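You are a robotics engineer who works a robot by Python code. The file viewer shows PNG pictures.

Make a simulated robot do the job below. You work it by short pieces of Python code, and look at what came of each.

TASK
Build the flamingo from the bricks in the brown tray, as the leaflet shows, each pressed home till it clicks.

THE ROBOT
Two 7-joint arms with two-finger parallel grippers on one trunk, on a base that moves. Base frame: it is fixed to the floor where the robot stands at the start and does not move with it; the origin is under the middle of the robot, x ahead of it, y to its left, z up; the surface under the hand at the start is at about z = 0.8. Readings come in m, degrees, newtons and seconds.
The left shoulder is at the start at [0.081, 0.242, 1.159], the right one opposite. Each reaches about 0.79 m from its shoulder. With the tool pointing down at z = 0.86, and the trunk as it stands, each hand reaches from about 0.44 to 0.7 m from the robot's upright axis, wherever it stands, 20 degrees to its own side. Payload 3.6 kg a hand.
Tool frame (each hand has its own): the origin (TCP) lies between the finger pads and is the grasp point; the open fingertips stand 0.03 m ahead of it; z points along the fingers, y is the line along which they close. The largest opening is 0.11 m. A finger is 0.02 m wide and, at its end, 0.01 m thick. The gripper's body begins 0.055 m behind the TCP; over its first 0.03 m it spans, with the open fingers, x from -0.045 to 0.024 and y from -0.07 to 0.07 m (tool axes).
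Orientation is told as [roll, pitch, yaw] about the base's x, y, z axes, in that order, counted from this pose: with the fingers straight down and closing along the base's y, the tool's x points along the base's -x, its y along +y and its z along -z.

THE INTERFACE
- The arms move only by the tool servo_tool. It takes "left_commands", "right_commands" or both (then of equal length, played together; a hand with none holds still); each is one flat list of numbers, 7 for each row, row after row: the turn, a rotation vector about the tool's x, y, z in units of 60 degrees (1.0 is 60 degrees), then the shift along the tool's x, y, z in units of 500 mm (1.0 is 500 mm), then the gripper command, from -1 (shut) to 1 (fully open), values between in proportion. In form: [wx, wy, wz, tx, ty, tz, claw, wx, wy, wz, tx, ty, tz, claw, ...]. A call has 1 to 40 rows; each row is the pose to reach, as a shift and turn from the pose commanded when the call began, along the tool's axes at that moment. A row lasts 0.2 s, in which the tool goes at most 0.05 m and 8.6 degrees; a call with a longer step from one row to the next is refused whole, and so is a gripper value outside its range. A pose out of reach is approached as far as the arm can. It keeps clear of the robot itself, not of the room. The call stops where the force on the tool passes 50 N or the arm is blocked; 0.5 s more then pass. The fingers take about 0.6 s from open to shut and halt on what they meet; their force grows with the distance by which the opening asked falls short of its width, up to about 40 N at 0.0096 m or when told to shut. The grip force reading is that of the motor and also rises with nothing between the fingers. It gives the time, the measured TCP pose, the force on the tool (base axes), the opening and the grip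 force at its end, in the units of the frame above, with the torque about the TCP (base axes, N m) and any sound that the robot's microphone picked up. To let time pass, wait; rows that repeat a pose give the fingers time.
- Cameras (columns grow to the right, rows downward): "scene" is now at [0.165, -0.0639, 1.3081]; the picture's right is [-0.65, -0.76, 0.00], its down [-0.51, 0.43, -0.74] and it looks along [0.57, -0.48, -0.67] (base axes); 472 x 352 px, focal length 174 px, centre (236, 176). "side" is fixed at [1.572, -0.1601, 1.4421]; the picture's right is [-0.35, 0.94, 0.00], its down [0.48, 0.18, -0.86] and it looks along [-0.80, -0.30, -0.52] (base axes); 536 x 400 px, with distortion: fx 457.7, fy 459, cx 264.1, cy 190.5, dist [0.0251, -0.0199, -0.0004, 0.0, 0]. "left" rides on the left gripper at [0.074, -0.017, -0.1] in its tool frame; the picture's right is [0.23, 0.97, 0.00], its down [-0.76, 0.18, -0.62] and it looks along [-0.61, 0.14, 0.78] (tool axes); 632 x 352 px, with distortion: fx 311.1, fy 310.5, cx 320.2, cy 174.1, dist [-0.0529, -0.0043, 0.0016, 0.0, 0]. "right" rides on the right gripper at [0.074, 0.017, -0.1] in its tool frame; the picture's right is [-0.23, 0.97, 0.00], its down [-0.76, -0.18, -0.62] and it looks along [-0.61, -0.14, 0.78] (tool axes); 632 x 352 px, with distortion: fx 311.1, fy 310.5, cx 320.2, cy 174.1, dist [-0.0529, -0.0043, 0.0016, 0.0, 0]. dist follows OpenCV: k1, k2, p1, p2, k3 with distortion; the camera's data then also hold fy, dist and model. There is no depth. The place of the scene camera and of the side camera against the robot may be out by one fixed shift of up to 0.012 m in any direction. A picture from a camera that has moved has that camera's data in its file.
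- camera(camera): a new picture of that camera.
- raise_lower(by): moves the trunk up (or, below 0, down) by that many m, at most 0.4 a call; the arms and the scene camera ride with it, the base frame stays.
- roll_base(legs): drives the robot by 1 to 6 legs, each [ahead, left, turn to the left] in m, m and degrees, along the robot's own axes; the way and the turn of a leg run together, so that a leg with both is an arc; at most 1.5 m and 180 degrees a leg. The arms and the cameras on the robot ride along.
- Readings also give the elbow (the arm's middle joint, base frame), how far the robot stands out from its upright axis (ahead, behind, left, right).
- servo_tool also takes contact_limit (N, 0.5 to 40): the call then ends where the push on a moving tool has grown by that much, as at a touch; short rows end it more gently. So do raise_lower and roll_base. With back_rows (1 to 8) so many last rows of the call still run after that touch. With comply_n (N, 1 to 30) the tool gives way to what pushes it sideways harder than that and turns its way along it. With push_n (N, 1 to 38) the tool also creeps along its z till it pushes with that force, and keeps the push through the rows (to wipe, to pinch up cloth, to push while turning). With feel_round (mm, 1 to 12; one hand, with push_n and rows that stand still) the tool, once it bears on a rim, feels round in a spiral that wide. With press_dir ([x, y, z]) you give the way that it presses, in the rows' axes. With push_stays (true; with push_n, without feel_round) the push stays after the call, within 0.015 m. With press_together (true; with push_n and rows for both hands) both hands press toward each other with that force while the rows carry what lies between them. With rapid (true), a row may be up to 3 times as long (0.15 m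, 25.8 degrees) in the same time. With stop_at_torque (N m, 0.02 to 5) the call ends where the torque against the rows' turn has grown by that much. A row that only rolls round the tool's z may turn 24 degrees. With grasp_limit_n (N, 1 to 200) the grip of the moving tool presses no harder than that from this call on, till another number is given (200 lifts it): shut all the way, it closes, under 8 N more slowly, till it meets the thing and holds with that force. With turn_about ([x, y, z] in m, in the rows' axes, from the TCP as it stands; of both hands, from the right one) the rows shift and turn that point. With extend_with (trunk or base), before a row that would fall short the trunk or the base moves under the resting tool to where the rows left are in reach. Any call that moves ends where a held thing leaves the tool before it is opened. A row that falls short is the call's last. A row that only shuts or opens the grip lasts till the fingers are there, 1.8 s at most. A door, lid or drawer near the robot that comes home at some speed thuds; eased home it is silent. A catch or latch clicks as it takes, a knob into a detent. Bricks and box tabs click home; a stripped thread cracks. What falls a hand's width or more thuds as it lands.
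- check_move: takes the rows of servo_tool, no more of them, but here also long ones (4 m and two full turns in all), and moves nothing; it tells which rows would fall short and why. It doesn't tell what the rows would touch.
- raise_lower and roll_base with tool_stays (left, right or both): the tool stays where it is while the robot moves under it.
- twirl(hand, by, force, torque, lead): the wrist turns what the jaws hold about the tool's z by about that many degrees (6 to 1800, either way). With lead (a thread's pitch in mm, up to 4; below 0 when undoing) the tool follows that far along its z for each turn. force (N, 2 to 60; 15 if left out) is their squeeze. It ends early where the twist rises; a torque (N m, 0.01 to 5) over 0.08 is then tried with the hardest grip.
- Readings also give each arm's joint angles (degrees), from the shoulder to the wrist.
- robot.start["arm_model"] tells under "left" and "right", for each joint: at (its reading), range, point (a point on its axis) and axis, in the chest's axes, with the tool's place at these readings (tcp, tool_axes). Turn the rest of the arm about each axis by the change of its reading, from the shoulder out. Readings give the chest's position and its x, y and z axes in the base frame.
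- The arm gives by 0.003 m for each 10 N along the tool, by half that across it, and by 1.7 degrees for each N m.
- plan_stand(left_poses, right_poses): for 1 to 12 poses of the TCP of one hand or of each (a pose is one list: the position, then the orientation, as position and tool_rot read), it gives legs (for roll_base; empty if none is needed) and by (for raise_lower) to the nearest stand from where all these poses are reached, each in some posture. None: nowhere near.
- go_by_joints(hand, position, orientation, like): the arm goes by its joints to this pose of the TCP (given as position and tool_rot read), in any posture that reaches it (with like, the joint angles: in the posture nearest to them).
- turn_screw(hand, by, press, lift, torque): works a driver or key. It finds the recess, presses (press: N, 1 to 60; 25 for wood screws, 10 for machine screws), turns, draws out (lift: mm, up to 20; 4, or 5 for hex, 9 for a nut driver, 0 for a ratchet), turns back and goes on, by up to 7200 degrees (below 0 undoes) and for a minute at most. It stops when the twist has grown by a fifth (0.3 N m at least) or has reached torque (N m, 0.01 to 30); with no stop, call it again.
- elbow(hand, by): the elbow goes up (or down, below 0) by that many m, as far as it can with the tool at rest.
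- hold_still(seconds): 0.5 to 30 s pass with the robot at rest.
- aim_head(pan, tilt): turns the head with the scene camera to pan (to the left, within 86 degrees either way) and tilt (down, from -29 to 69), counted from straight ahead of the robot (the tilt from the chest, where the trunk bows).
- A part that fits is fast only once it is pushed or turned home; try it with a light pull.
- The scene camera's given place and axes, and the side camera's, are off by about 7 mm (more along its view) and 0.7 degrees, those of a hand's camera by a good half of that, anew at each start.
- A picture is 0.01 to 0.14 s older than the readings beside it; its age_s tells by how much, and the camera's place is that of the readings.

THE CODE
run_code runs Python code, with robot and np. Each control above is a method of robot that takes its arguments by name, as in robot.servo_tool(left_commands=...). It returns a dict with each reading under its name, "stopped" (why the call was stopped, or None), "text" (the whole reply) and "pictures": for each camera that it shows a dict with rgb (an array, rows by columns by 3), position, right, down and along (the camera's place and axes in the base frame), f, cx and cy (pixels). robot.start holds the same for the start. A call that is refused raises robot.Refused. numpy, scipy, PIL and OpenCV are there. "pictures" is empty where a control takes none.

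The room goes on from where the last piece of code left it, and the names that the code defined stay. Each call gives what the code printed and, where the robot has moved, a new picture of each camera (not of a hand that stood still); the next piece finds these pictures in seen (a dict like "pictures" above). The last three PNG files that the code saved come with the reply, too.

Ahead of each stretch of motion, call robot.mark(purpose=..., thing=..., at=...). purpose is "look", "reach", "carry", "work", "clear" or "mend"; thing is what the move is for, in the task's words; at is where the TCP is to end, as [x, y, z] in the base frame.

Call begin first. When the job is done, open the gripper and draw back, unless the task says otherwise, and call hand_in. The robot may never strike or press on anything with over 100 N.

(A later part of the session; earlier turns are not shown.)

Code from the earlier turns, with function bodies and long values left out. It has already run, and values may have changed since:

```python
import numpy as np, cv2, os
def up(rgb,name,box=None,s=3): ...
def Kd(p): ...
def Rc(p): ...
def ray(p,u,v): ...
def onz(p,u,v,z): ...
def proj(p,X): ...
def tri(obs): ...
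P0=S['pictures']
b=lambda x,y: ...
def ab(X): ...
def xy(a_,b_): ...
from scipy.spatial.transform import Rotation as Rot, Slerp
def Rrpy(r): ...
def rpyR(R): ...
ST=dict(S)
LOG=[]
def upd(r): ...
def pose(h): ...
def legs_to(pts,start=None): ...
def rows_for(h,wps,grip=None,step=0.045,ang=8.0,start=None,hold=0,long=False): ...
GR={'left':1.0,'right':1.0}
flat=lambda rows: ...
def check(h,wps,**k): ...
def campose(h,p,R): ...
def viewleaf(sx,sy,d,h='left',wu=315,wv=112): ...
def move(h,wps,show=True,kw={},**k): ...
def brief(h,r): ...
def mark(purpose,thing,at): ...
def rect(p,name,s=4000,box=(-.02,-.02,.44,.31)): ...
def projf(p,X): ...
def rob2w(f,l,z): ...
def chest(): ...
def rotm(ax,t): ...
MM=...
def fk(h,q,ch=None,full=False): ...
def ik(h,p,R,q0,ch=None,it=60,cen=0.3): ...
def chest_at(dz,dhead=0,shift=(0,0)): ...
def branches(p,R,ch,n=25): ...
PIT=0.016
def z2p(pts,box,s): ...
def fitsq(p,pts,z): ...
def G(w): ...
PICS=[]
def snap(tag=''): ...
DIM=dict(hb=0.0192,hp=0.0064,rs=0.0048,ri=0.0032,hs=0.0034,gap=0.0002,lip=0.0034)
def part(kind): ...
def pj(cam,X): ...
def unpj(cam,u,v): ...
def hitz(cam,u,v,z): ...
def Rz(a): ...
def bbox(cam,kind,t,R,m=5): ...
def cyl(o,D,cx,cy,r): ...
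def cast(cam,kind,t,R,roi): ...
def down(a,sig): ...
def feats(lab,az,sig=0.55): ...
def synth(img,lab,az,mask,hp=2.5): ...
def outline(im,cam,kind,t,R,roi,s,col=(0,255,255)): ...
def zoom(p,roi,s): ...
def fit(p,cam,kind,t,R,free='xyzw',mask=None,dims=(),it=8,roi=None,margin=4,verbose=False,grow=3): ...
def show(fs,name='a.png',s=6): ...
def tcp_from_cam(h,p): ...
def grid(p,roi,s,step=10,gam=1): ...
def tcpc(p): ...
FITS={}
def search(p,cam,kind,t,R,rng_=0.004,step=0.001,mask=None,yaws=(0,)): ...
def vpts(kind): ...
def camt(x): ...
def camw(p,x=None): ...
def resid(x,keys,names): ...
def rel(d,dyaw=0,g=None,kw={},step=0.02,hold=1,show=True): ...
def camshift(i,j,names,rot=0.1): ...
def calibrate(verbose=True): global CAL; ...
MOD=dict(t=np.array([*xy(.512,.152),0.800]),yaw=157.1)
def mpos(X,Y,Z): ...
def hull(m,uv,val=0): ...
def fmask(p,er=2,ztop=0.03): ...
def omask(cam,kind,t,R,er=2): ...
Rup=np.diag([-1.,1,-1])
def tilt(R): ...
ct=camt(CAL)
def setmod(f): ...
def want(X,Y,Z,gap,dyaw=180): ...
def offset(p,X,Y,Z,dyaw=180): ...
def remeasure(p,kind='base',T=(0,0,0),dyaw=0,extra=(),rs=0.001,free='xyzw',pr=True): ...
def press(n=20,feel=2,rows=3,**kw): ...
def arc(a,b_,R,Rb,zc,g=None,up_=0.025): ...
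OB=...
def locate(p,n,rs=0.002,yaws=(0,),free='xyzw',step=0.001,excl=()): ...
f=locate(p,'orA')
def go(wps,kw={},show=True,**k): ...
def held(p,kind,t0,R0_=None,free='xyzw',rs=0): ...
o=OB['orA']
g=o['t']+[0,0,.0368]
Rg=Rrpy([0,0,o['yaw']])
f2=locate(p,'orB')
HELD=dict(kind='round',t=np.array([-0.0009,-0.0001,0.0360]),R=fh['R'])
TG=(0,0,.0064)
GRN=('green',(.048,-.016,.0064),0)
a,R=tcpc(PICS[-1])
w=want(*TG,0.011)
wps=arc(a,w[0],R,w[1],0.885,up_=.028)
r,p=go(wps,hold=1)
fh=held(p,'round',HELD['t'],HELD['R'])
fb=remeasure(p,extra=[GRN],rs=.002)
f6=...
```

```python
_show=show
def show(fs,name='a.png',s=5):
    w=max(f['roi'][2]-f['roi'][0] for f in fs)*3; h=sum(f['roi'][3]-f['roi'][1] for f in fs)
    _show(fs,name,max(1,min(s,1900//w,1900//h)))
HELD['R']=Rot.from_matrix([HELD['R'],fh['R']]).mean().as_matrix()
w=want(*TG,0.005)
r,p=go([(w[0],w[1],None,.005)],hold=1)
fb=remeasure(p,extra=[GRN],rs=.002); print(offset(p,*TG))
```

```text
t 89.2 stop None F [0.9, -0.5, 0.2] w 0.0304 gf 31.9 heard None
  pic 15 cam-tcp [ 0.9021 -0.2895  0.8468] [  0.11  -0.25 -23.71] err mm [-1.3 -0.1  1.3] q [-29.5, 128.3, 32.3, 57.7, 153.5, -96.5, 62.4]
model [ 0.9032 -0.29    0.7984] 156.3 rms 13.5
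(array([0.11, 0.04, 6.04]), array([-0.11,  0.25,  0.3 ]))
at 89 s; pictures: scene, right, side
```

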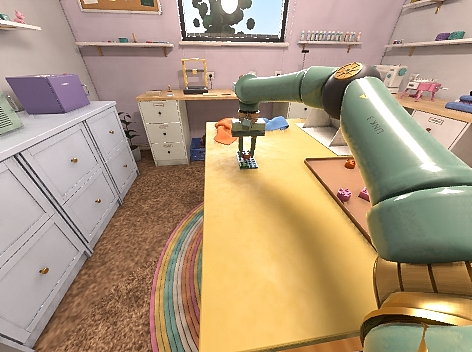

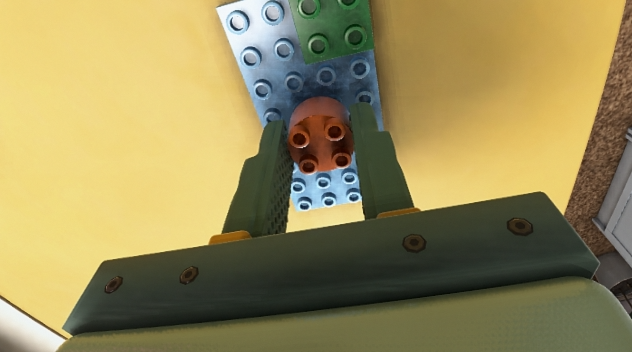

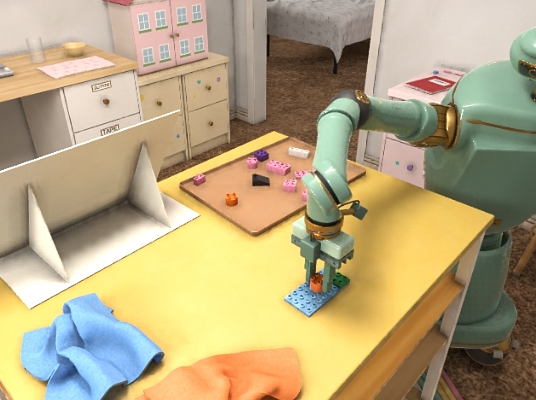

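```python
def press(n=20,feel=0,rows=4,**kw):
    k=dict(push_n=n,**kw)
    if feel: k['feel_round']=feel
    r=upd(robot.servo_tool(right_commands=[0,0,0,0,0,0,GR['right']]*rows,**k))
    p=snap(); a,R=tcpc(p)
    print('t',r['t'],'stop',r['stopped'],'F',r['right_ft_force'],'T',r['right_wrist_torque'],'w',r['right_grip_width'],'HEARD',r.get('heard'),'went',r.get('the right tool went since the first touch'))
    print('  pic',len(PICS)-1,'cam-tcp',a,rpyR(R).round(2))
    return r,p
mark('work','orange round brick',want(*TG,0)[0])
r,p=press(20,rows=5)
fh=held(p,'round',HELD['t'],HELD['R'])
fb=remeasure(p,extra=[GRN],rs=.002); print(offset(p,*TG))
up(p['rgb'],'a.png',(200,0,420,240),5)
```

```text
t 90.4 stop None F [-0.5, -2.9, 21.2] T [-0.07, 0.2, 0.05] w 0.0304 HEARD click went None
  pic 16 cam-tcp [ 0.902  -0.2891  0.8413] [  0.2   -0.5  -23.79]
held [-0.95 -0.18 35.98] [ 0.    0.   -0.35] rms 12.0
model [ 0.9026 -0.2894  0.7994] 156.54 rms 13.8
(array([-0.51,  0.03, -0.53]), array([-0.2 ,  0.5 , -0.01]))
at 90 s; pictures: scene, right, side, a.png
```

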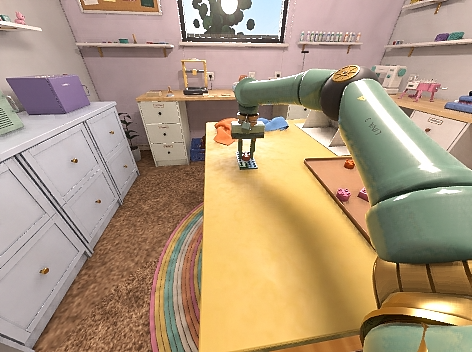

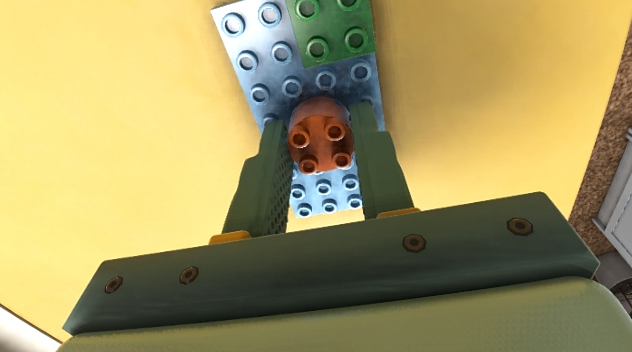

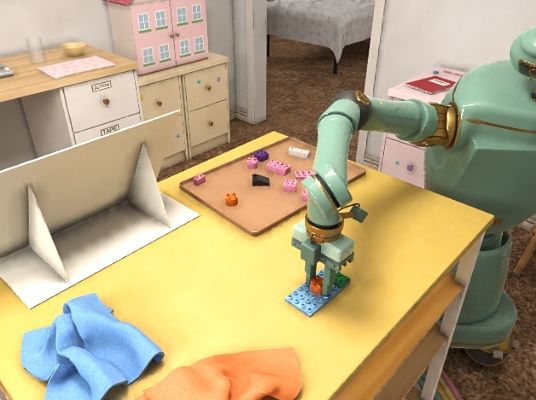

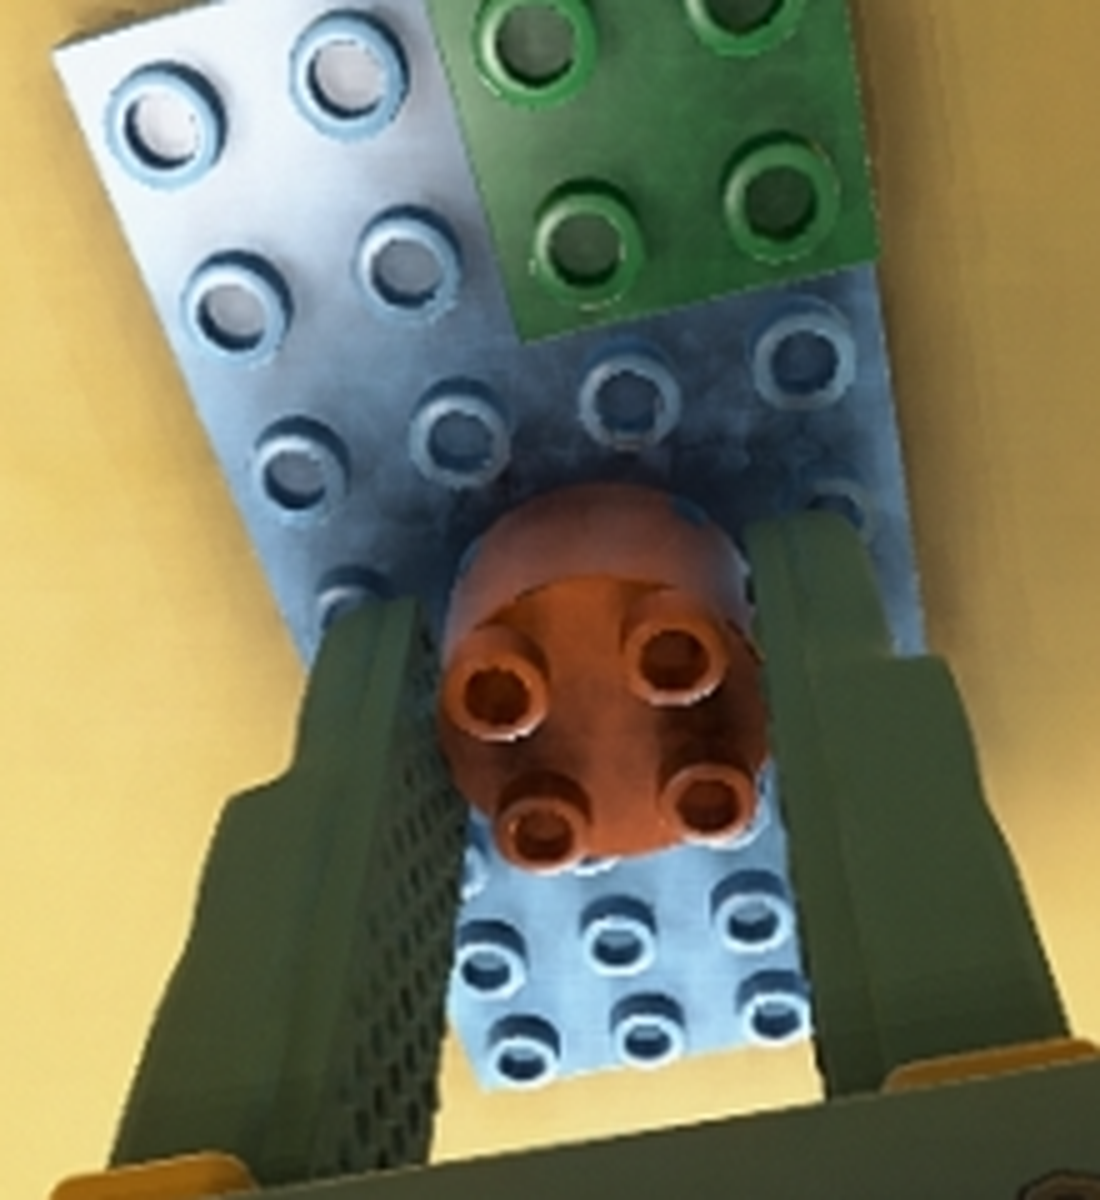

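```python
a,R=tcpc(PICS[-1]); A0=a.copy()
r,p=go([(a+[0,0,.003],R,None,.005)],hold=1)
fb=remeasure(p,extra=[GRN],rs=.002); print(offset(p,*TG))
```

```text
t 91.4 stop None F [0.4, -0.3, 0.6] w 0.0304 gf 32.1 heard None
  pic 17 cam-tcp [ 0.9019 -0.2892  0.8447] [  0.16  -0.16 -23.73] err mm [-0.1 -0.1  0.4] q [-29.8, 128.3, 32.2, 57.9, 153.4, -95.9, 62.1]
model [ 0.9024 -0.2894  0.8025] 156.68 rms 14.7
(array([-0.45, -0.01, -0.27]), array([-0.16,  0.16, -0.09]))
at 91 s; pictures: scene, right, side
```

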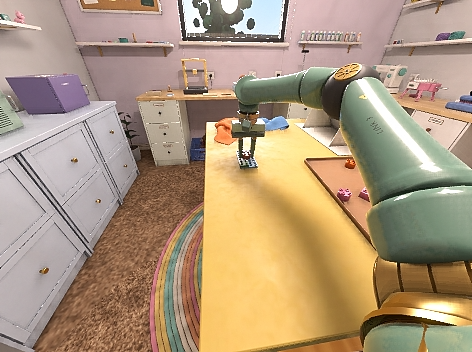

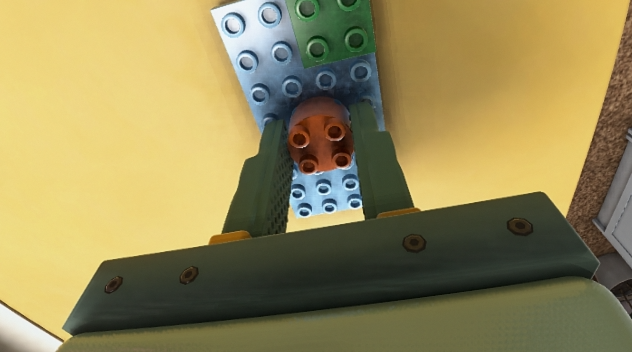

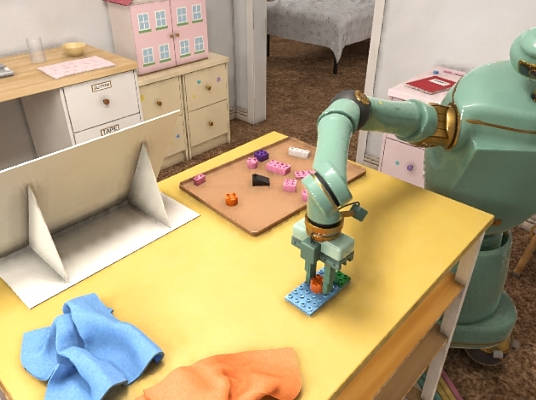

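```python
a,R=tcpc(PICS[-1]); dn=a-[0,0,.0038]; MOD['t'][2]=0.7994
mark('clear','orange round brick',dn+[0,0,.03])
r,p=go([(dn,R,None,.004),(dn,R,None),(dn,R,G(.046))],hold=0); HELD=None
fb=remeasure(p,extra=[GRN,('round',TG,0)],rs=0)
a,R=tcpc(p); o=OB['orB']; o['yaw']-=90; hv=o['t']+[0,0,.060]
wps=arc(a,hv,R,Rrpy([0,0,o['yaw']]),0.89,G(.046),up_=.028); print(check('right',wps))
mark('reach','second orange round brick',o['t']+[0,0,.0365])
r,p=go(wps,hold=1)
f=locate(p,'orB'); FITS[len(PICS)-1,'orB2']=f; show([f],s=4)
```

```text
t 92.3 stop None F [0.3, -0.5, 0.2] w 0.0466 gf 0.0 heard None
  pic 18 cam-tcp [ 0.9025 -0.289   0.8403] [  0.19   0.12 -23.75] err mm [ 0.7  0.2 -0.6] q [-30.3, 128.3, 32.2, 57.8, 153.5, -95.6, 61.9]
model [ 0.9035 -0.2893  0.799 ] 156.58 rms 13.2
every row is in reach
t 96.0 stop None F [-0.5, -0.6, 0.7] w 0.0466 gf 0.0 heard None
  pic 19 cam-tcp [ 0.6743 -0.5755  0.8644] [ -0.14  -0.12 -52.67] err mm [-0.5  0.7  1.4] q [-36.8, 77.9, 89.3, 66.3, 134.5, -150.0, 92.8]
orB [ 0.6745 -0.5767  0.803 ] -52.74 rms 7.0 | free z [ 0.6745 -0.5767  0.803 ] -52.78 in tool [-1.  -0.4 61.4]
at 96 s; pictures: scene, right, side, a.png
```

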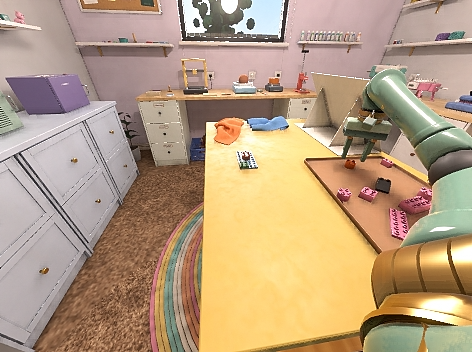

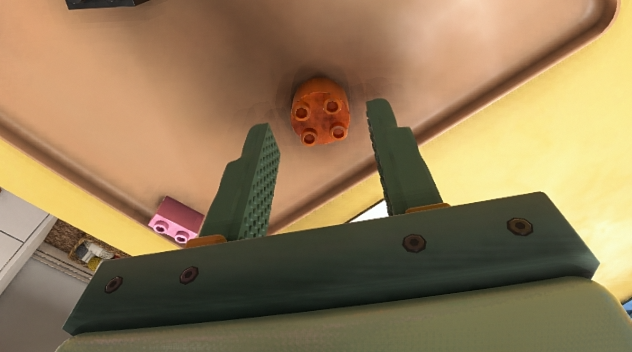

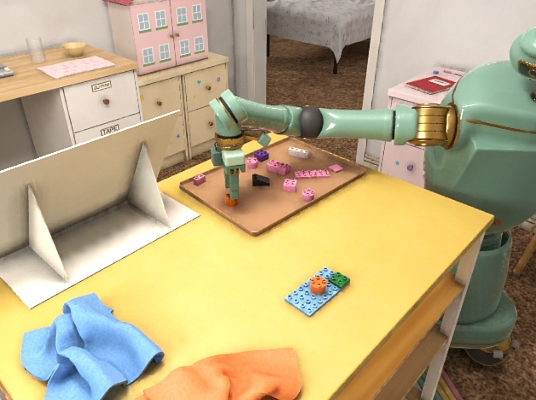

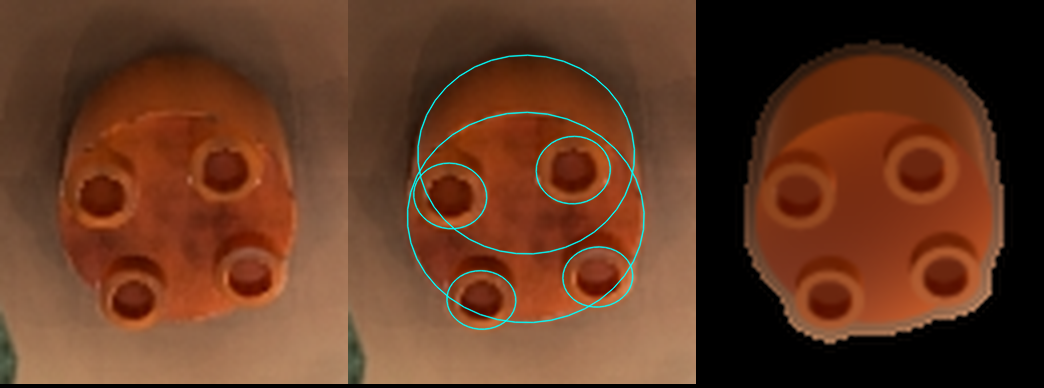

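```python
print(ST['right_elbow'],ab(ST['right_elbow']))
o=OB['orB']; g=o['t']+[0,0,.0358]; Rg=Rrpy([0,0,o['yaw']])
wps=[(g,Rg,G(.040),.009),(g,Rg,None),(g,Rg,-1)]; print(check('right',wps))
r,p=go(wps,hold=1); print(ST['right_elbow'])
fh=held(p,'round',[0,0,.0358],rs=.001)
assert 0.028<ST['right_grip_width']<0.033
HELD=dict(kind='round',t=fh['t'],R=fh['R'])
TG=(0,0,.0256); OR1=('round',(0,0,.0064),0)
a,R=tcpc(PICS[-1]); w=want(*TG,0.009)
wps=arc(a,w[0],R,w[1],0.895,up_=.028); c=check('right',wps); print(c); assert 'every' in c
mark('carry','second orange round brick',want(*TG,0)[0])
r,p=go(wps,hold=1)
fh=held(p,'round',HELD['t'],HELD['R'])
fb=remeasure(p,extra=[GRN,OR1],rs=.002); print(offset(p,*TG)); show([fh,fb],s=4)
```

```text
[0.4454, -0.4621, 0.9386] [0.157 0.486]
every row is in reach
t 99.0 stop None F [0.0, -0.5, 0.2] w 0.0303 gf 31.6 heard None
  pic 20 cam-tcp [ 0.6713 -0.5773  0.8374] [ -0.05  -0.06 -53.11] err mm [-3.2 -0.6 -1.4] q [-33.6, 75.8, 83.0, 67.6, 129.1, -142.4, 87.5]
[0.4384, -0.461, 0.9318]
held [ 0.1  -0.03 34.43] [ 0.    0.   -0.07] rms 6.6
every row is in reach
t 103.2 stop None F [-0.3, -0.2, 0.3] w 0.0303 gf 31.4 heard None
  pic 21 cam-tcp [ 0.9045 -0.2895  0.8691] [ -0.07  -0.06 -23.57] err mm [ 0.9 -0.2  1. ] q [-52.4, 121.5, 85.4, 54.6, 136.2, -124.4, 80.6]
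held [ 0.12 -0.15 34.42] [ 0.    0.   -0.24] rms 13.4
model [ 0.9026 -0.2901  0.8   ] 156.45 rms 12.5
(array([-1.41, -1.22,  9.08]), array([0.07, 0.06, 0.06]))
at 103 s; pictures: scene, right, side, a.png
```

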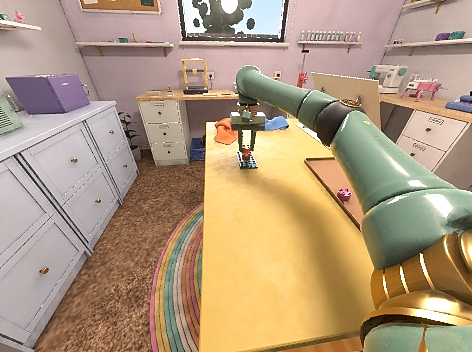

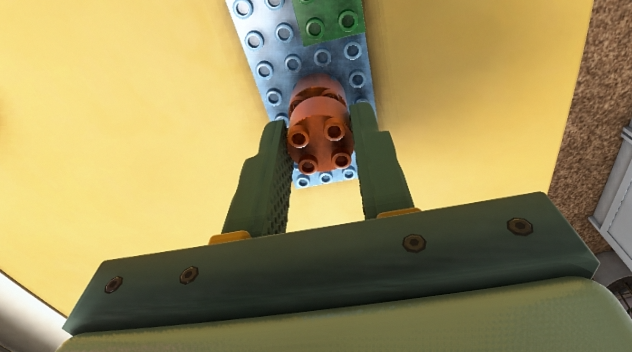

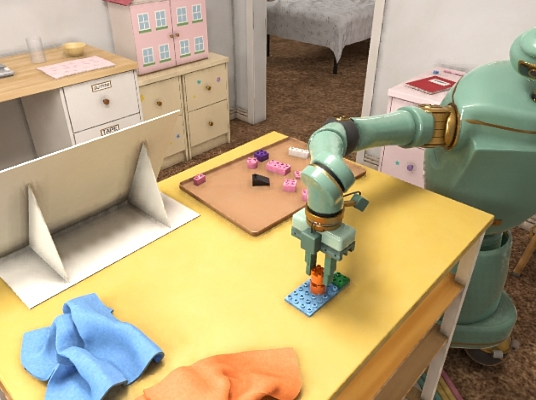

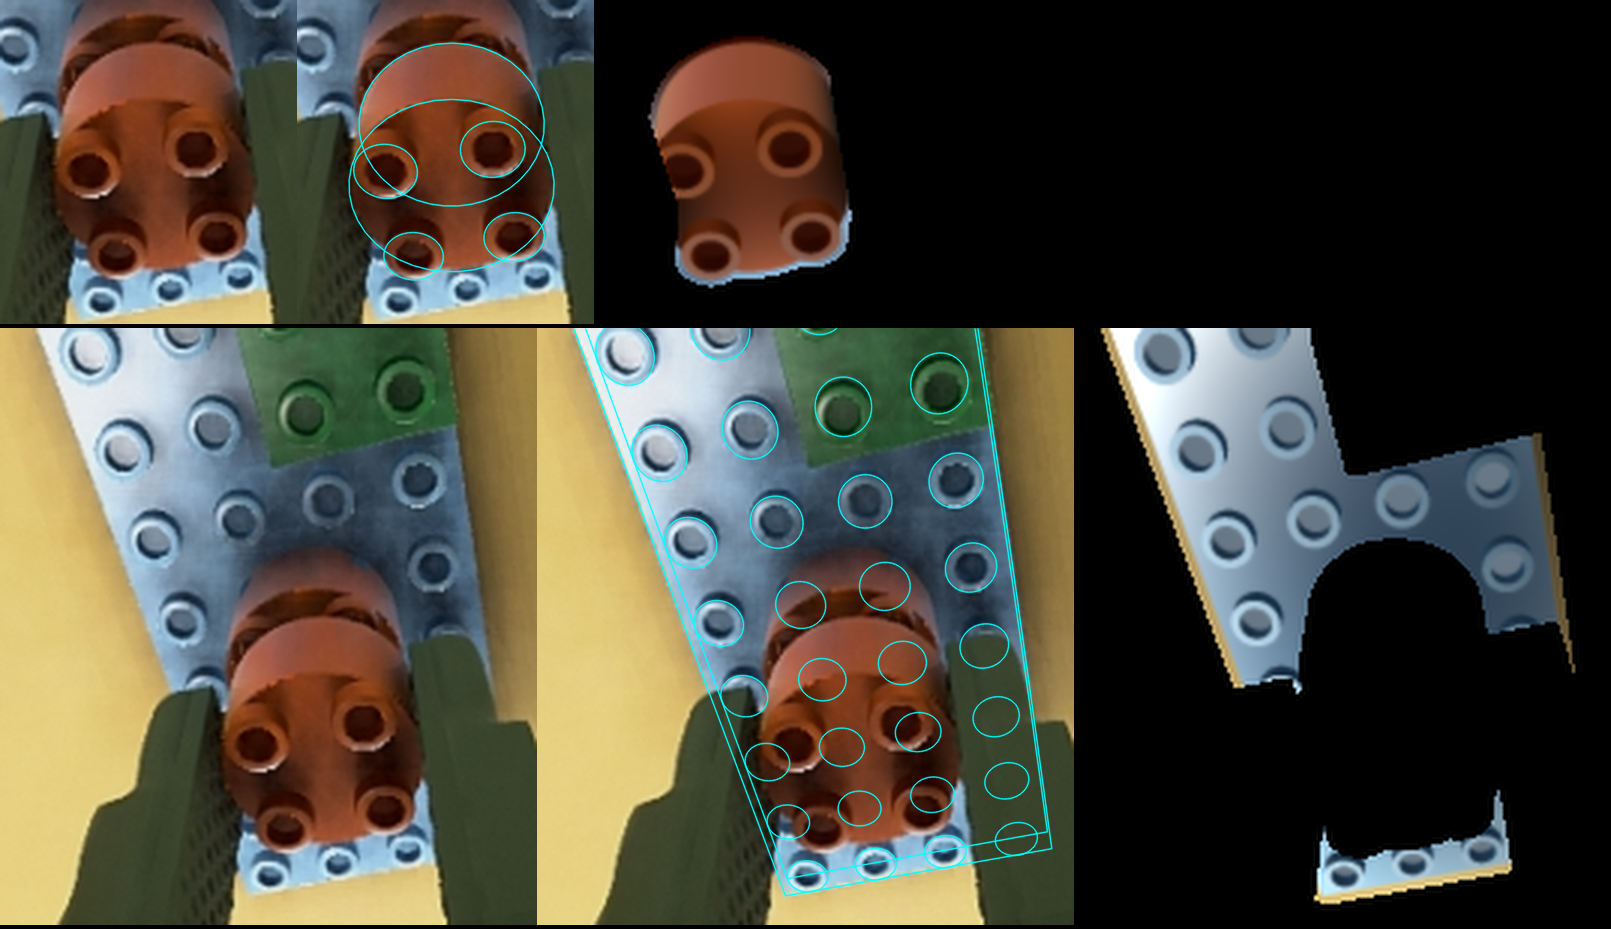

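```python
BIAS=np.array([-0.0003,0,0])
def settle(TG,gap=0.0048,dyaw=180,tol=0.75,meas=None,tries=2):
    for i in range(tries):
        w=want(*(np.array(TG)+BIAS),gap,dyaw)
        r,p=go([(w[0],w[1],None,.005)],hold=1)
        f=meas(p); d,rv=offset(p,*TG,dyaw); print('offset',d,rv)
        if np.hypot(*(d[:2]-BIAS[:2]*1000))<tol and abs(rv[2])<0.9: return True,f
        gap=min(gap,0.0046)
    return False,f
HELD['R']=Rot.from_matrix([HELD['R'],fh['R']]).mean().as_matrix()
meas=lambda p: remeasure(p,extra=[GRN,OR1],rs=.002)
ok,fb=settle(TG,meas=meas)
if ok:
    mark('work','second orange round brick',want(*TG,0)[0])
    r,p=press(20,rows=5); fb=meas(p); print(offset(p,*TG)); up(p['rgb'],'a.png',(200,0,420,240),4)
```

```text
t 103.8 stop None F [0.6, 0.7, -1.1] w 0.0303 gf 31.2 heard None
  pic 22 cam-tcp [ 0.903  -0.2885  0.8656] [  0.01  -0.17 -23.47] err mm [0.  1.8 0.8] q [-52.7, 120.9, 85.2, 55.6, 135.8, -123.6, 80.5]
model [ 0.9025 -0.2888  0.8005] 156.54 rms 12.6
offset [-0.32 -0.45  5.07] [-0.01  0.17  0.15]
t 105.1 stop None F [1.9, -3.1, 20.4] T [-0.1, 0.18, 0.06] w 0.0303 HEARD click went None
  pic 23 cam-tcp [ 0.9034 -0.2893  0.8598] [  0.19  -0.45 -23.56]
model [ 0.9035 -0.2891  0.7999] 156.79 rms 13.2
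(array([-0.18,  0.14, -0.08]), array([-0.19,  0.45, -0.19]))
at 105 s; pictures: scene, right, side, a.png
```

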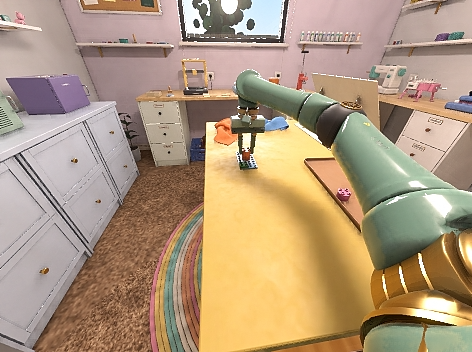

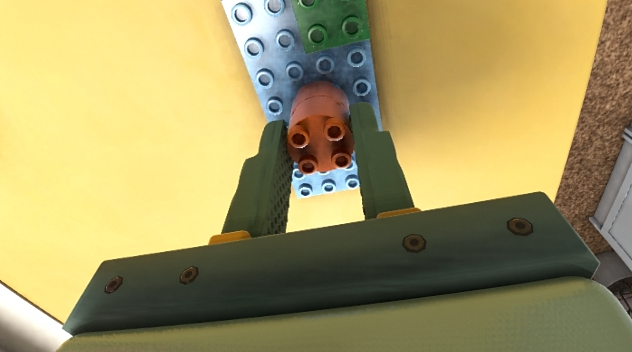

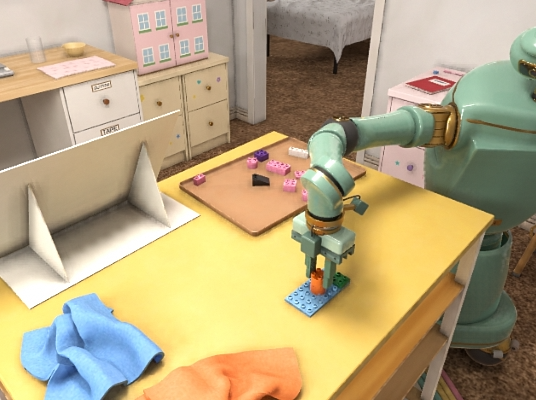

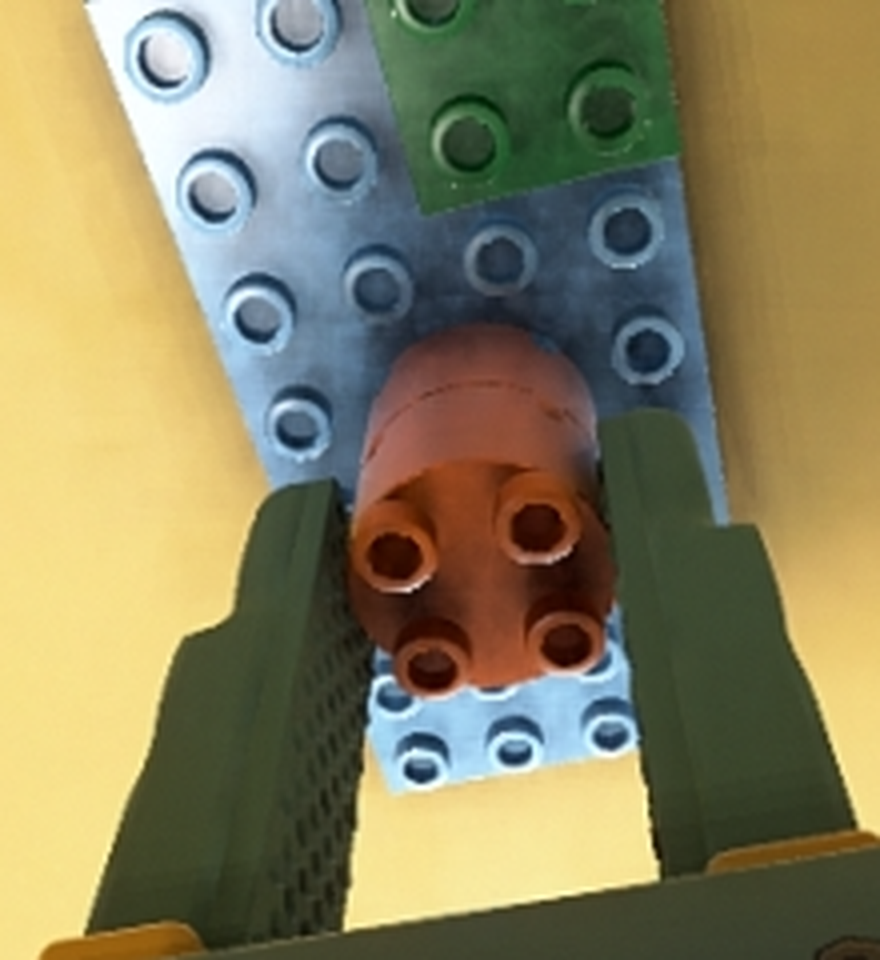

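```python
p0=dict(P0['right']); p0['w']=.11; p0['tag']='start'
def init2(p,kind,uv1,uv2,loc1,loc2):
    """two stud tops (pixels) and their places on the part"""
    z=.803+part(kind)['H']+DIM['hs']; cam=camw(p); A,B=hitz(cam,*uv1,z),hitz(cam,*uv2,z); l1,l2=np.array(loc1)*PIT,np.array(loc2)*PIT
    yaw=np.degrees(np.arctan2(*(B-A)[1::-1])-np.arctan2(*(l2-l1)[::-1])); yaw=(yaw+180)%360-180
    t=(A+B)/2-Rz(yaw)@np.r_[(l1+l2)/2,0]; t[2]=.803; return dict(kind=kind,t=t,yaw=yaw)
c4=lambda x,y:z2p([(x,y)],(140,0),4)[0]
OB['pl26']=init2(p0,'pl26',c4(888,550),c4(677,688),(-2.5,.5),(2.5,.5))
OB['b24']=init2(p0,'b24',c4(566,719),c4(409,720),(-1.5,.5),(1.5,.5))
OB['white']=init2(p0,'white',c4(541,386),c4(357,410),(.5,1.5),(.5,-1.5))
OB['b22']=init2(p0,'b22',c4(754,866),c4(711,878),(-.5,.5),(-.5,-.5))
cam=camw(p0); W=np.array([hitz(cam,*c4(*q),.8094) for q in[(926,352),(1027,392),(976,494),(873,456)]]); d=W-W.mean(0)
OB['tile']=dict(kind='tile',t=np.r_[W.mean(0)[:2],.803],yaw=np.degrees(np.angle(np.sum((d[:,0]+1j*d[:,1])**4)*np.exp(-1j*np.pi)))/4)
for n in('pl26','b24'):
    o=OB[n]; cand=[o['t'],o['t']-2*Rz(o['yaw'])@[0,-.008,0]]
    o['t']=min(cand,key=lambda t:fit(p0,cam,o['kind'],t,Rz(o['yaw']),it=1,free='x')['rms'])
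F0=[locate(p0,n,rs=.002) for n in('pl26','b24','white','tile','b22')]; show(F0,s=4)
OB['black']=init2(PICS[12],'black',(133,103),(167,107),(-1,.5),(-1,-.5)); print(OB['black'])
```

```text
pl26 [ 0.4654 -0.4214  0.803 ] -63.78 rms 10.9 | free z [ 0.465  -0.4214  0.8036] -63.79 in tool [-144.1  -11.4  212.1]
b24 [ 0.4578 -0.5167  0.803 ] -102.39 rms 19.4 | free z [ 0.4567 -0.516   0.8046] -102.41 in tool [-135.7 -106.   211.3]
white [ 0.3541 -0.4912  0.803 ] -6.34 rms 11.3 | free z [ 0.3543 -0.4914  0.8025] -6.4 in tool [-33.3 -81.4 213.1]
tile [ 0.4069 -0.366   0.803 ] -34.45 rms 6.2 | free z [ 0.407  -0.3659  0.8027] -34.43 in tool [-86.1  44.  212.7]
b22 [ 0.5564 -0.4581  0.803 ] 9.98 rms 8.0 | free z [ 0.5558 -0.458   0.8036] 9.94 in tool [-234.8  -48.1  212.3]
{'kind': 'black', 't': array([ 0.5541, -0.5409,  0.803 ]), 'yaw': np.float64(114.69036220090544)}
at 105 s; pictures: a.png
```

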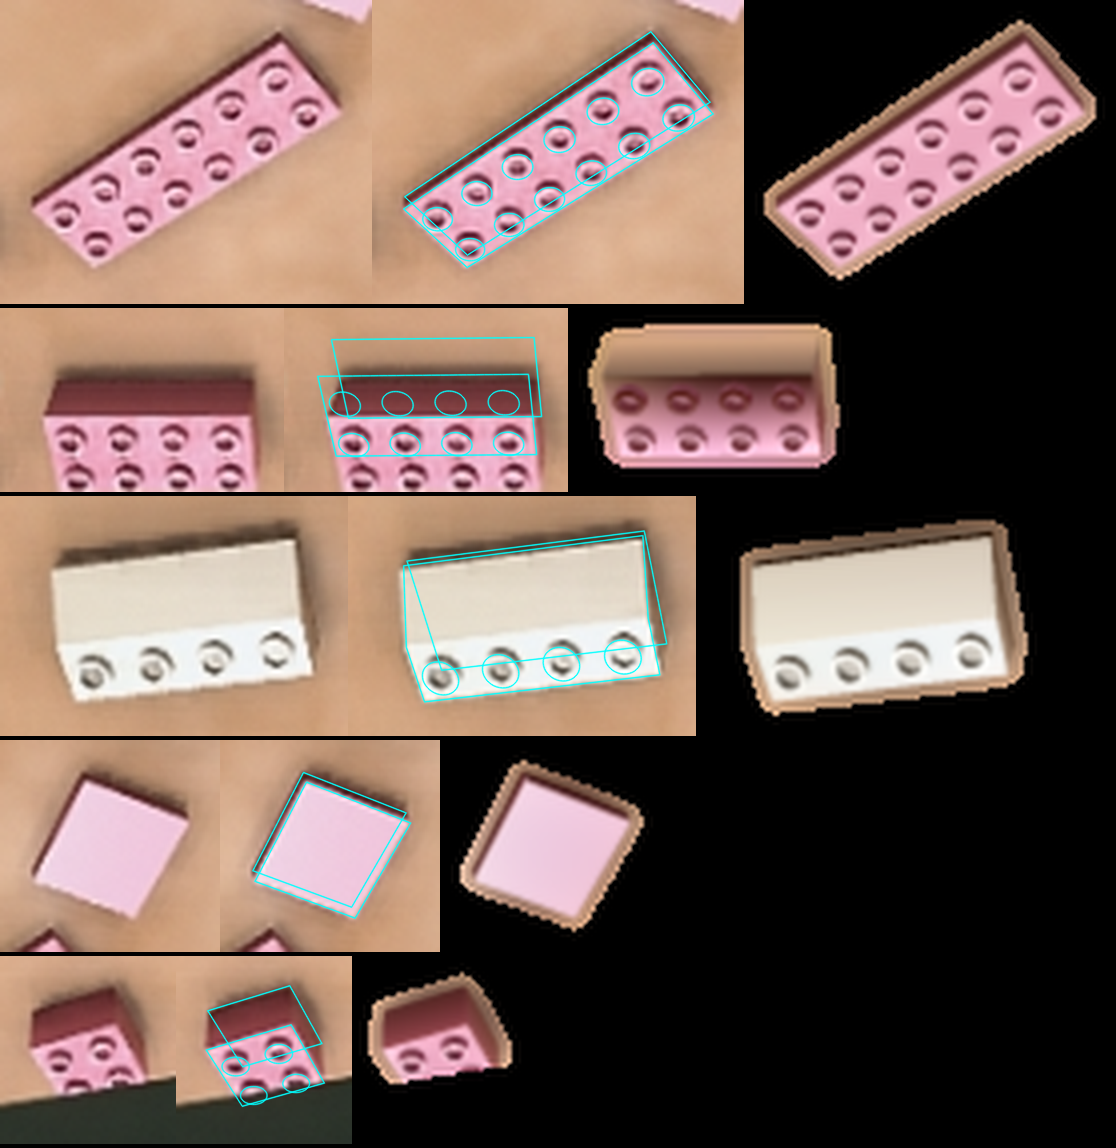

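```python
OB['b24']['t']=OB['b24']['t']+Rz(OB['b24']['yaw'])@[0,.016,0]; f=locate(p0,'b24',rs=.001)
f=locate(PICS[12],'black',rs=.002); f2=locate(PICS[13],'black',rs=.002); show([f,f2],s=4)
print([(l['t'],l['right_elbow'][2],ab(l['right_elbow']).tolist()) for l in LOG[12:]])
a,R=tcpc(PICS[-1])
for n,y in(('pl26',-63.8),('b24',-102.4),('b24',77.6),('white',-6.4),('white',173.6),('tile',-34.4)):
    o=OB[n]; wps=arc(a,o['t']+[0,0,.034],R,Rrpy([0,0,y]),0.90); r_=robot.check_move(right_commands=flat(rows_for('right',wps,long=True))); print(n,y,ab(o['t']),r_)
print(ab(fk('right',ST['right_joint angles'],None,True)[2][1]),fk('right',ST['right_joint angles'],None,True)[2][1])
```

```text
b24 [ 0.4733 -0.5202  0.803 ] -102.85 rms 10.6 | free z [ 0.4729 -0.52    0.8035] -102.81 in tool [-151.9 -110.   212.5]
black [ 0.5537 -0.5425  0.803 ] 114.31 rms 6.5 | free z [ 0.5537 -0.5425  0.803 ] 114.27 in tool [ 45.7 -72.4  53.9]
black [ 0.5534 -0.5427  0.803 ] 114.09 rms 6.1 | free z [ 0.5534 -0.5427  0.803 ] 114.11 in tool [ 42.4 -71.2  36.8]
[(48.0, 1.108, [0.108, 0.469]), (51.3, 1.0943, [0.115, 0.475]), (52.2, 1.093, [0.114, 0.474]), (53.3, 1.0955, [0.115, 0.472]), (56.5, 1.0953, [0.248, 0.312]), (58.3, 1.0912, [0.257, 0.306]), (58.9, 1.0895, [0.256, 0.307]), (75.8, 1.0875, [0.254, 0.311]), (77.9, 1.09, [0.252, 0.31]), (78.6, 1.0898, [0.253, 0.308]), (82.7, 1.061, [0.088, 0.499]), (84.7, 1.06, [0.084, 0.501]), (88.1, 1.0589, [0.273, 0.294]), (89.2, 1.0588, [0.275, 0.29]), (90.4, 1.0542, [0.276, 0.292]), (91.4, 1.0532, [0.275, 0.29]), (92.3, 1.0549, [0.273, 0.289]), (96.0, 0.9386, [0.157, 0.486]), (99.0, 0.9318, [0.15, 0.488]), (103.2, 0.9975, [0.284, 0.3]), (103.8, 0.9948, [0.281, 0.303]), (105.1, 0.9922, [0.282, 0.304])]
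pl26 -63.8 [0.16  0.441] {'stopped': None, 'text': 'every row is in reach', 'every row is in reach': '', 'pictures': {}}
b24 -102.4 [0.204 0.529] {'stopped': None, 'text': 'every row is in reach', 'every row is in reach': '', 'pictures': {}}
b24 77.6 [0.204 0.529] {'stopped': None, 'text': 'every row is in reach', 'every row is in reach': '', 'pictures': {}}
white -6.4 [0.083 0.548] {'stopped': None, 'text': 'every row is in reach', 'every row is in reach': '', 'pictures': {}}
white 173.6 [0.083 0.548] {'stopped': None, 'text': 'right hand would fall short: row 3, 4 (row 3: joint 2, 7 at its end (1 is at the shoulder); short by 0.113 m and 34.0 degrees; another posture of the arm reaches the last pose; with extend_with the robot looks for a place from which the rows are in reach)', 'right hand would fall short': 'row 3, 4 (row 3: joint 2, 7 at its end (1 is at the shoulder); short by 0.113 m and 34.0 degrees; another posture of the arm reaches the last pose; with extend_with the robot looks for a place from which the rows are in reach)', 'pictures': {}}
tile -34.4 [0.084 0.412] {'stopped': None, 'text': 'right hand would fall short: row 3, 4 (row 3: joint 2, 4, 5 at its end (1 is at the shoulder); short by 0.009 m and 0.0 degrees; the last pose is in reach with the trunk moved by -0.05 m; with extend_with the robot looks for a place from which the rows are in reach)', 'right hand would fall short': 'row 3, 4 (row 3: joint 2, 4, 5 at its end (1 is at the shoulder); short by 0.009 m and 0.0 degrees; the last pose is in reach with the trunk moved by -0.05 m; with extend_with the robot looks for a place from which the rows are in reach)', 'pictures': {}}
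[-0.034  0.219] [ 0.37   -0.1429  0.9614]
at 105 s; pictures: scene, side, a.png
```

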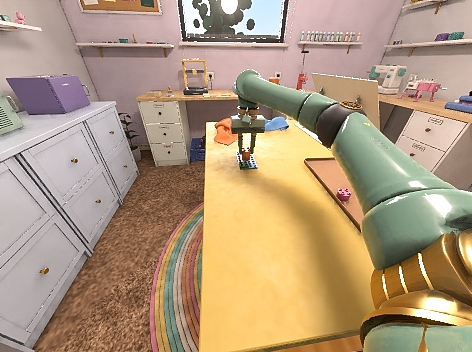

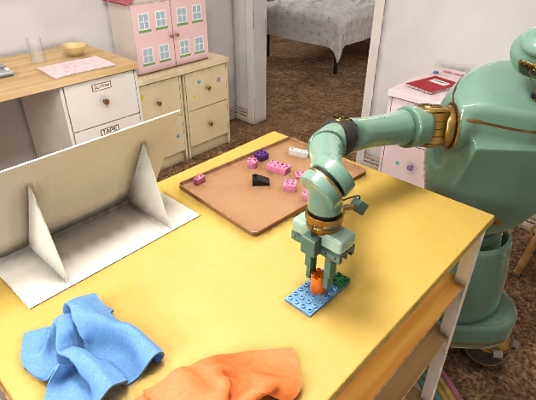

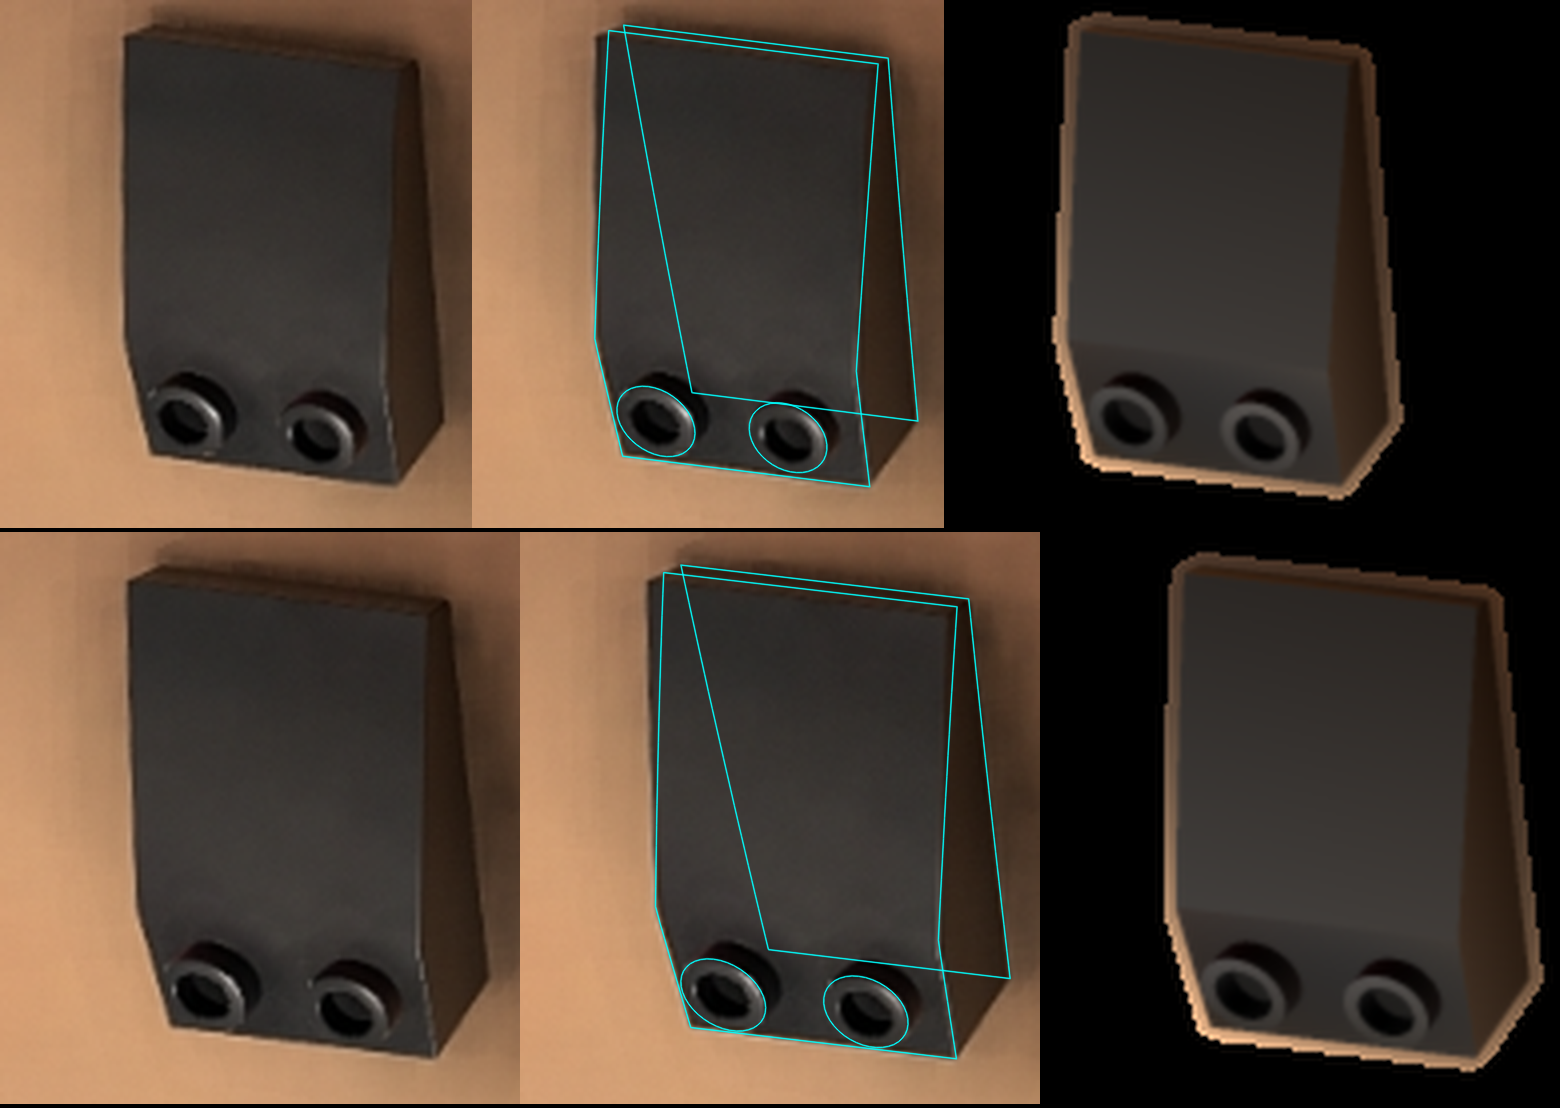

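```python
g=fit(PICS[13],f2['cam'],'black',f2['t'],f2['R'],free='xyw',dims=('lip',),mask=fmask(PICS[13]),it=15); print(DIM['lip'],g['t'],g['yaw'],g['rms'])
OB['black'].update(t=g['t'],yaw=g['yaw'])
def sim(q,wps,start,gain=0,mode='mid',pw=1,h='right',ch=None):
    q=np.array(q,float); m=MM[h]; lo,hi=m['rg'].T; mid=(lo+hi)/2; half=(hi-lo)/2; tr=[]
    rows=rows_for(h,wps,start=start); prev=np.zeros(6)
    for rw in rows:
        for s_ in (.25,.5,.75,1):
            x=prev+(np.array(rw[:6])-prev)*s_
            p_=start[0]+start[1]@x[3:]*.5; R_=start[1]@Rot.from_rotvec(x[:3]*np.radians(60)).as_matrix()
            for k in range(3):
                pp,RR,pts,axs=fk(h,q,ch,True); e=np.r_[p_-pp,Rot.from_matrix(R_@RR.T).as_rotvec()]
                J=np.r_[np.cross(axs,pp-pts).T,axs.T]; Ji=np.linalg.pinv(J,1e-4)
                z=(q-mid)/half; gq=-np.sign(z)*np.abs(z)**pw
                q=np.clip(q+np.degrees(Ji@e+(gain if k==0 else 0)*(np.eye(7)-Ji@J)@gq),lo+2,hi-2)
        prev=np.array(rw[:6]); tr.append((q.copy(),pts[3]))
    return tr
Q=lambda t:[l for l in LOG if l['t']==t][0]['right_joint angles']
for (ia,ta,ib,tb,zc) in((5,53.3,6,56.5,.878),(11,78.6,12,82.7,.885),(13,84.7,14,88.1,.885),(18,92.3,19,96.0,.89),(20,99.0,21,103.2,.895)):
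    st=tcpc(PICS[ia]); en=tcpc(PICS[ib]); print('obs',Q(tb))
    for gain,pw in((0,1),(.01,1),(.03,1),(.03,3)):
        print('   ',gain,pw,sim(Q(ta),arc(st[0],en[0],st[1],en[1],zc),st,gain,pw=pw)[-1][0].round(0))
```

```text
0.006767678866619754 [ 0.5534 -0.5427  0.803 ] 113.9403421912271 5.057586
obs [-15.9, 128.6, 21.0, 75.6, 153.1, -89.9, 68.0]
    0 1 [-13. 135.  10.  75. 161. -84.  60.]
    0.01 1 [-14. 134.  12.  75. 159. -85.  62.]
    0.03 1 [-14. 132.  15.  75. 157. -87.  64.]
    0.03 3 [-16. 129.  20.  75. 154. -90.  67.]
obs [71.7, 122.0, -61.1, 88.1, 143.4, -100.7, 62.7]
    0 1 [ 66. 123. -60.  88. 145. -96.  59.]
    0.01 1 [ 64. 123. -60.  88. 145. -95.  58.]
    0.03 1 [ 62. 124. -60.  88. 146. -93.  57.]
    0.03 3 [  72.  121.  -61.   88.  143. -101.   63.]
obs [-29.4, 128.6, 32.9, 56.8, 153.9, -97.8, 60.9]
    0 1 [-30. 130.  30.  55. 156. -97.  59.]
    0.01 1 [-29. 131.  28.  55. 158. -95.  57.]
    0.03 1 [-29. 132.  26.  55. 159. -95.  57.]
    0.03 3 [-31. 129.  34.  55. 154. -98.  60.]
obs [-36.8, 77.9, 89.3, 66.3, 134.5, -150.0, 92.8]
    0 1 [  70.  109.  -52.   65.  141. -113.   68.]
    0.01 1 [  66.  110.  -51.   65.  142. -111.   67.]
    0.03 1 [  60.  112.  -50.   65.  145. -107.   64.]
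    0.03 3 [ -18.   78.   77.   65.  136. -159.   99.]
obs [-52.4, 121.5, 85.4, 54.6, 136.2, -124.4, 80.6]
    0 1 [ -55.  122.   89.   53.  135. -126.   81.]
    0.01 1 [ -45.  123.   70.   53.  141. -117.   75.]
    0.03 1 [ -34.  127.   46.   53.  150. -107.   67.]
    0.03 3 [ -44.  123.   67.   53.  142. -116.   74.]
at 105 s; pictures: none, as the robot has not moved
```

```python
DIM['lip']=0.0066
def predict(wps,q=None,st=None,ch=None,pr=True,gains=(.02,.04)):
    st=st or tcpc(PICS[-1]); q=ST['right_joint angles'] if q is None else q; lo,hi=MM['right']['rg'].T
    for gain in gains:
        tr=sim(q,wps,st,gain,pw=3,ch=ch); E=np.array([t[1] for t in tr]); Qs=np.array([t[0] for t in tr]); i=E[:,2].argmin()
        err=np.linalg.norm(fk('right',Qs[-1],ch)[0]-wps[-1][0])
        if pr: print('  elbow low',E[i,2].round(3),ab(E[i]),'end',E[-1,2].round(3),ab(E[-1]),'q',Qs[-1].round(0),'margin',np.minimum(Qs-lo,hi-Qs).min(0).round(0),'err',err.round(3))
    return Qs[-1]
a,R=tcpc(PICS[-1]); q=ST['right_joint angles']; cur=(a,R)
for n,y,Z,py in(('pl26',-63.8,.0448,-23.3),('b24',-102.8,.0512,-23.3),('white',-6.4,.0704,156.7)):
    o=OB[n]; pk=(o['t']+[0,0,.034],Rrpy([0,0,y])); print(n,'pick'); q=predict(arc(cur[0],pk[0],cur[1],pk[1],cur[0][2]+.04),q,cur)
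    pl=(mpos(0,0,Z+.034),Rrpy([0,0,py])); print(n,'place'); q=predict(arc(pk[0],pl[0],pk[1],pl[1],pl[0][2]+.03),q,pk); cur=pl
```

```text
pl26 pick
  elbow low 0.931 [-0.1    0.524] end 0.931 [-0.1    0.524] q [ -57.   32.  103.  131.  151. -140.  119.] margin [ 2. 25. 32. 13.  2.  4. 29.] err 0.0
  elbow low 0.943 [-0.105  0.524] end 0.943 [-0.105  0.524] q [ -60.   32.  103.  131.  148. -135.  115.] margin [ 2. 24. 32. 13.  2.  2. 29.] err 0.0
pl26 place
  elbow low 0.958 [-0.105  0.525] end 1.002 [0.268 0.289] q [ -56.  122.   94.   53.  135. -130.   83.] margin [ 2. 25. 28. 13.  2. 13. 37.] err 0.0
  elbow low 0.961 [-0.106  0.524] end 1.021 [0.265 0.29 ] q [ -48.  123.   78.   53.  139. -123.   78.] margin [ 2. 24. 28. 13.  2. 13. 37.] err 0.0
b24 pick
  elbow low 0.928 [-0.067  0.529] end 0.928 [-0.067  0.529] q [ -55.   38.  101.  109.  145. -143.  143.] margin [ 2. 22. 31. 35.  2.  2. 16.] err 0.0
  elbow low 0.946 [-0.074  0.53 ] end 0.946 [-0.074  0.53 ] q [ -60.   38.  101.  109.  141. -135.  137.] margin [ 2. 22. 31. 35.  2.  2. 15.] err 0.0
b24 place
  elbow low 0.96 [-0.074  0.53 ] end 1.003 [0.269 0.287] q [ -56.  123.   96.   52.  135. -132.   84.] margin [ 2. 24. 31. 36.  2.  9. 19.] err 0.0
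  elbow low 0.962 [-0.075  0.53 ] end 1.022 [0.265 0.289] q [ -48.  123.   79.   52.  140. -124.   79.] margin [ 2. 24. 31. 36.  2.  9. 19.] err 0.0
white pick
  elbow low 0.918 [-0.179  0.494] end 0.918 [-0.179  0.494] q [ -56.   17.  106.  119.  150. -147.   38.] margin [ 2. 22. 27. 24.  2.  2. 50.] err 0.0
  elbow low 0.931 [-0.184  0.493] end 0.931 [-0.184  0.493] q [ -59.   16.  105.  119.  147. -140.   33.] margin [ 2. 22. 27. 24.  2.  2. 49.] err 0.0
white place
  elbow low 0.946 [-0.185  0.493] end 1.003 [0.271 0.278] q [ -57.  124.  103.   50.  136. -141.  -91.] margin [ 2. 23. 23. 25.  2.  2. 81.] err 0.0
  elbow low 0.949 [-0.186  0.493] end 1.025 [0.266 0.283] q [ -48.  124.   84.   50.  140. -130.  -98.] margin [ 2. 23. 23. 25.  2.  2. 74.] err 0.0
at 105 s; pictures: none, as the robot has not moved
```

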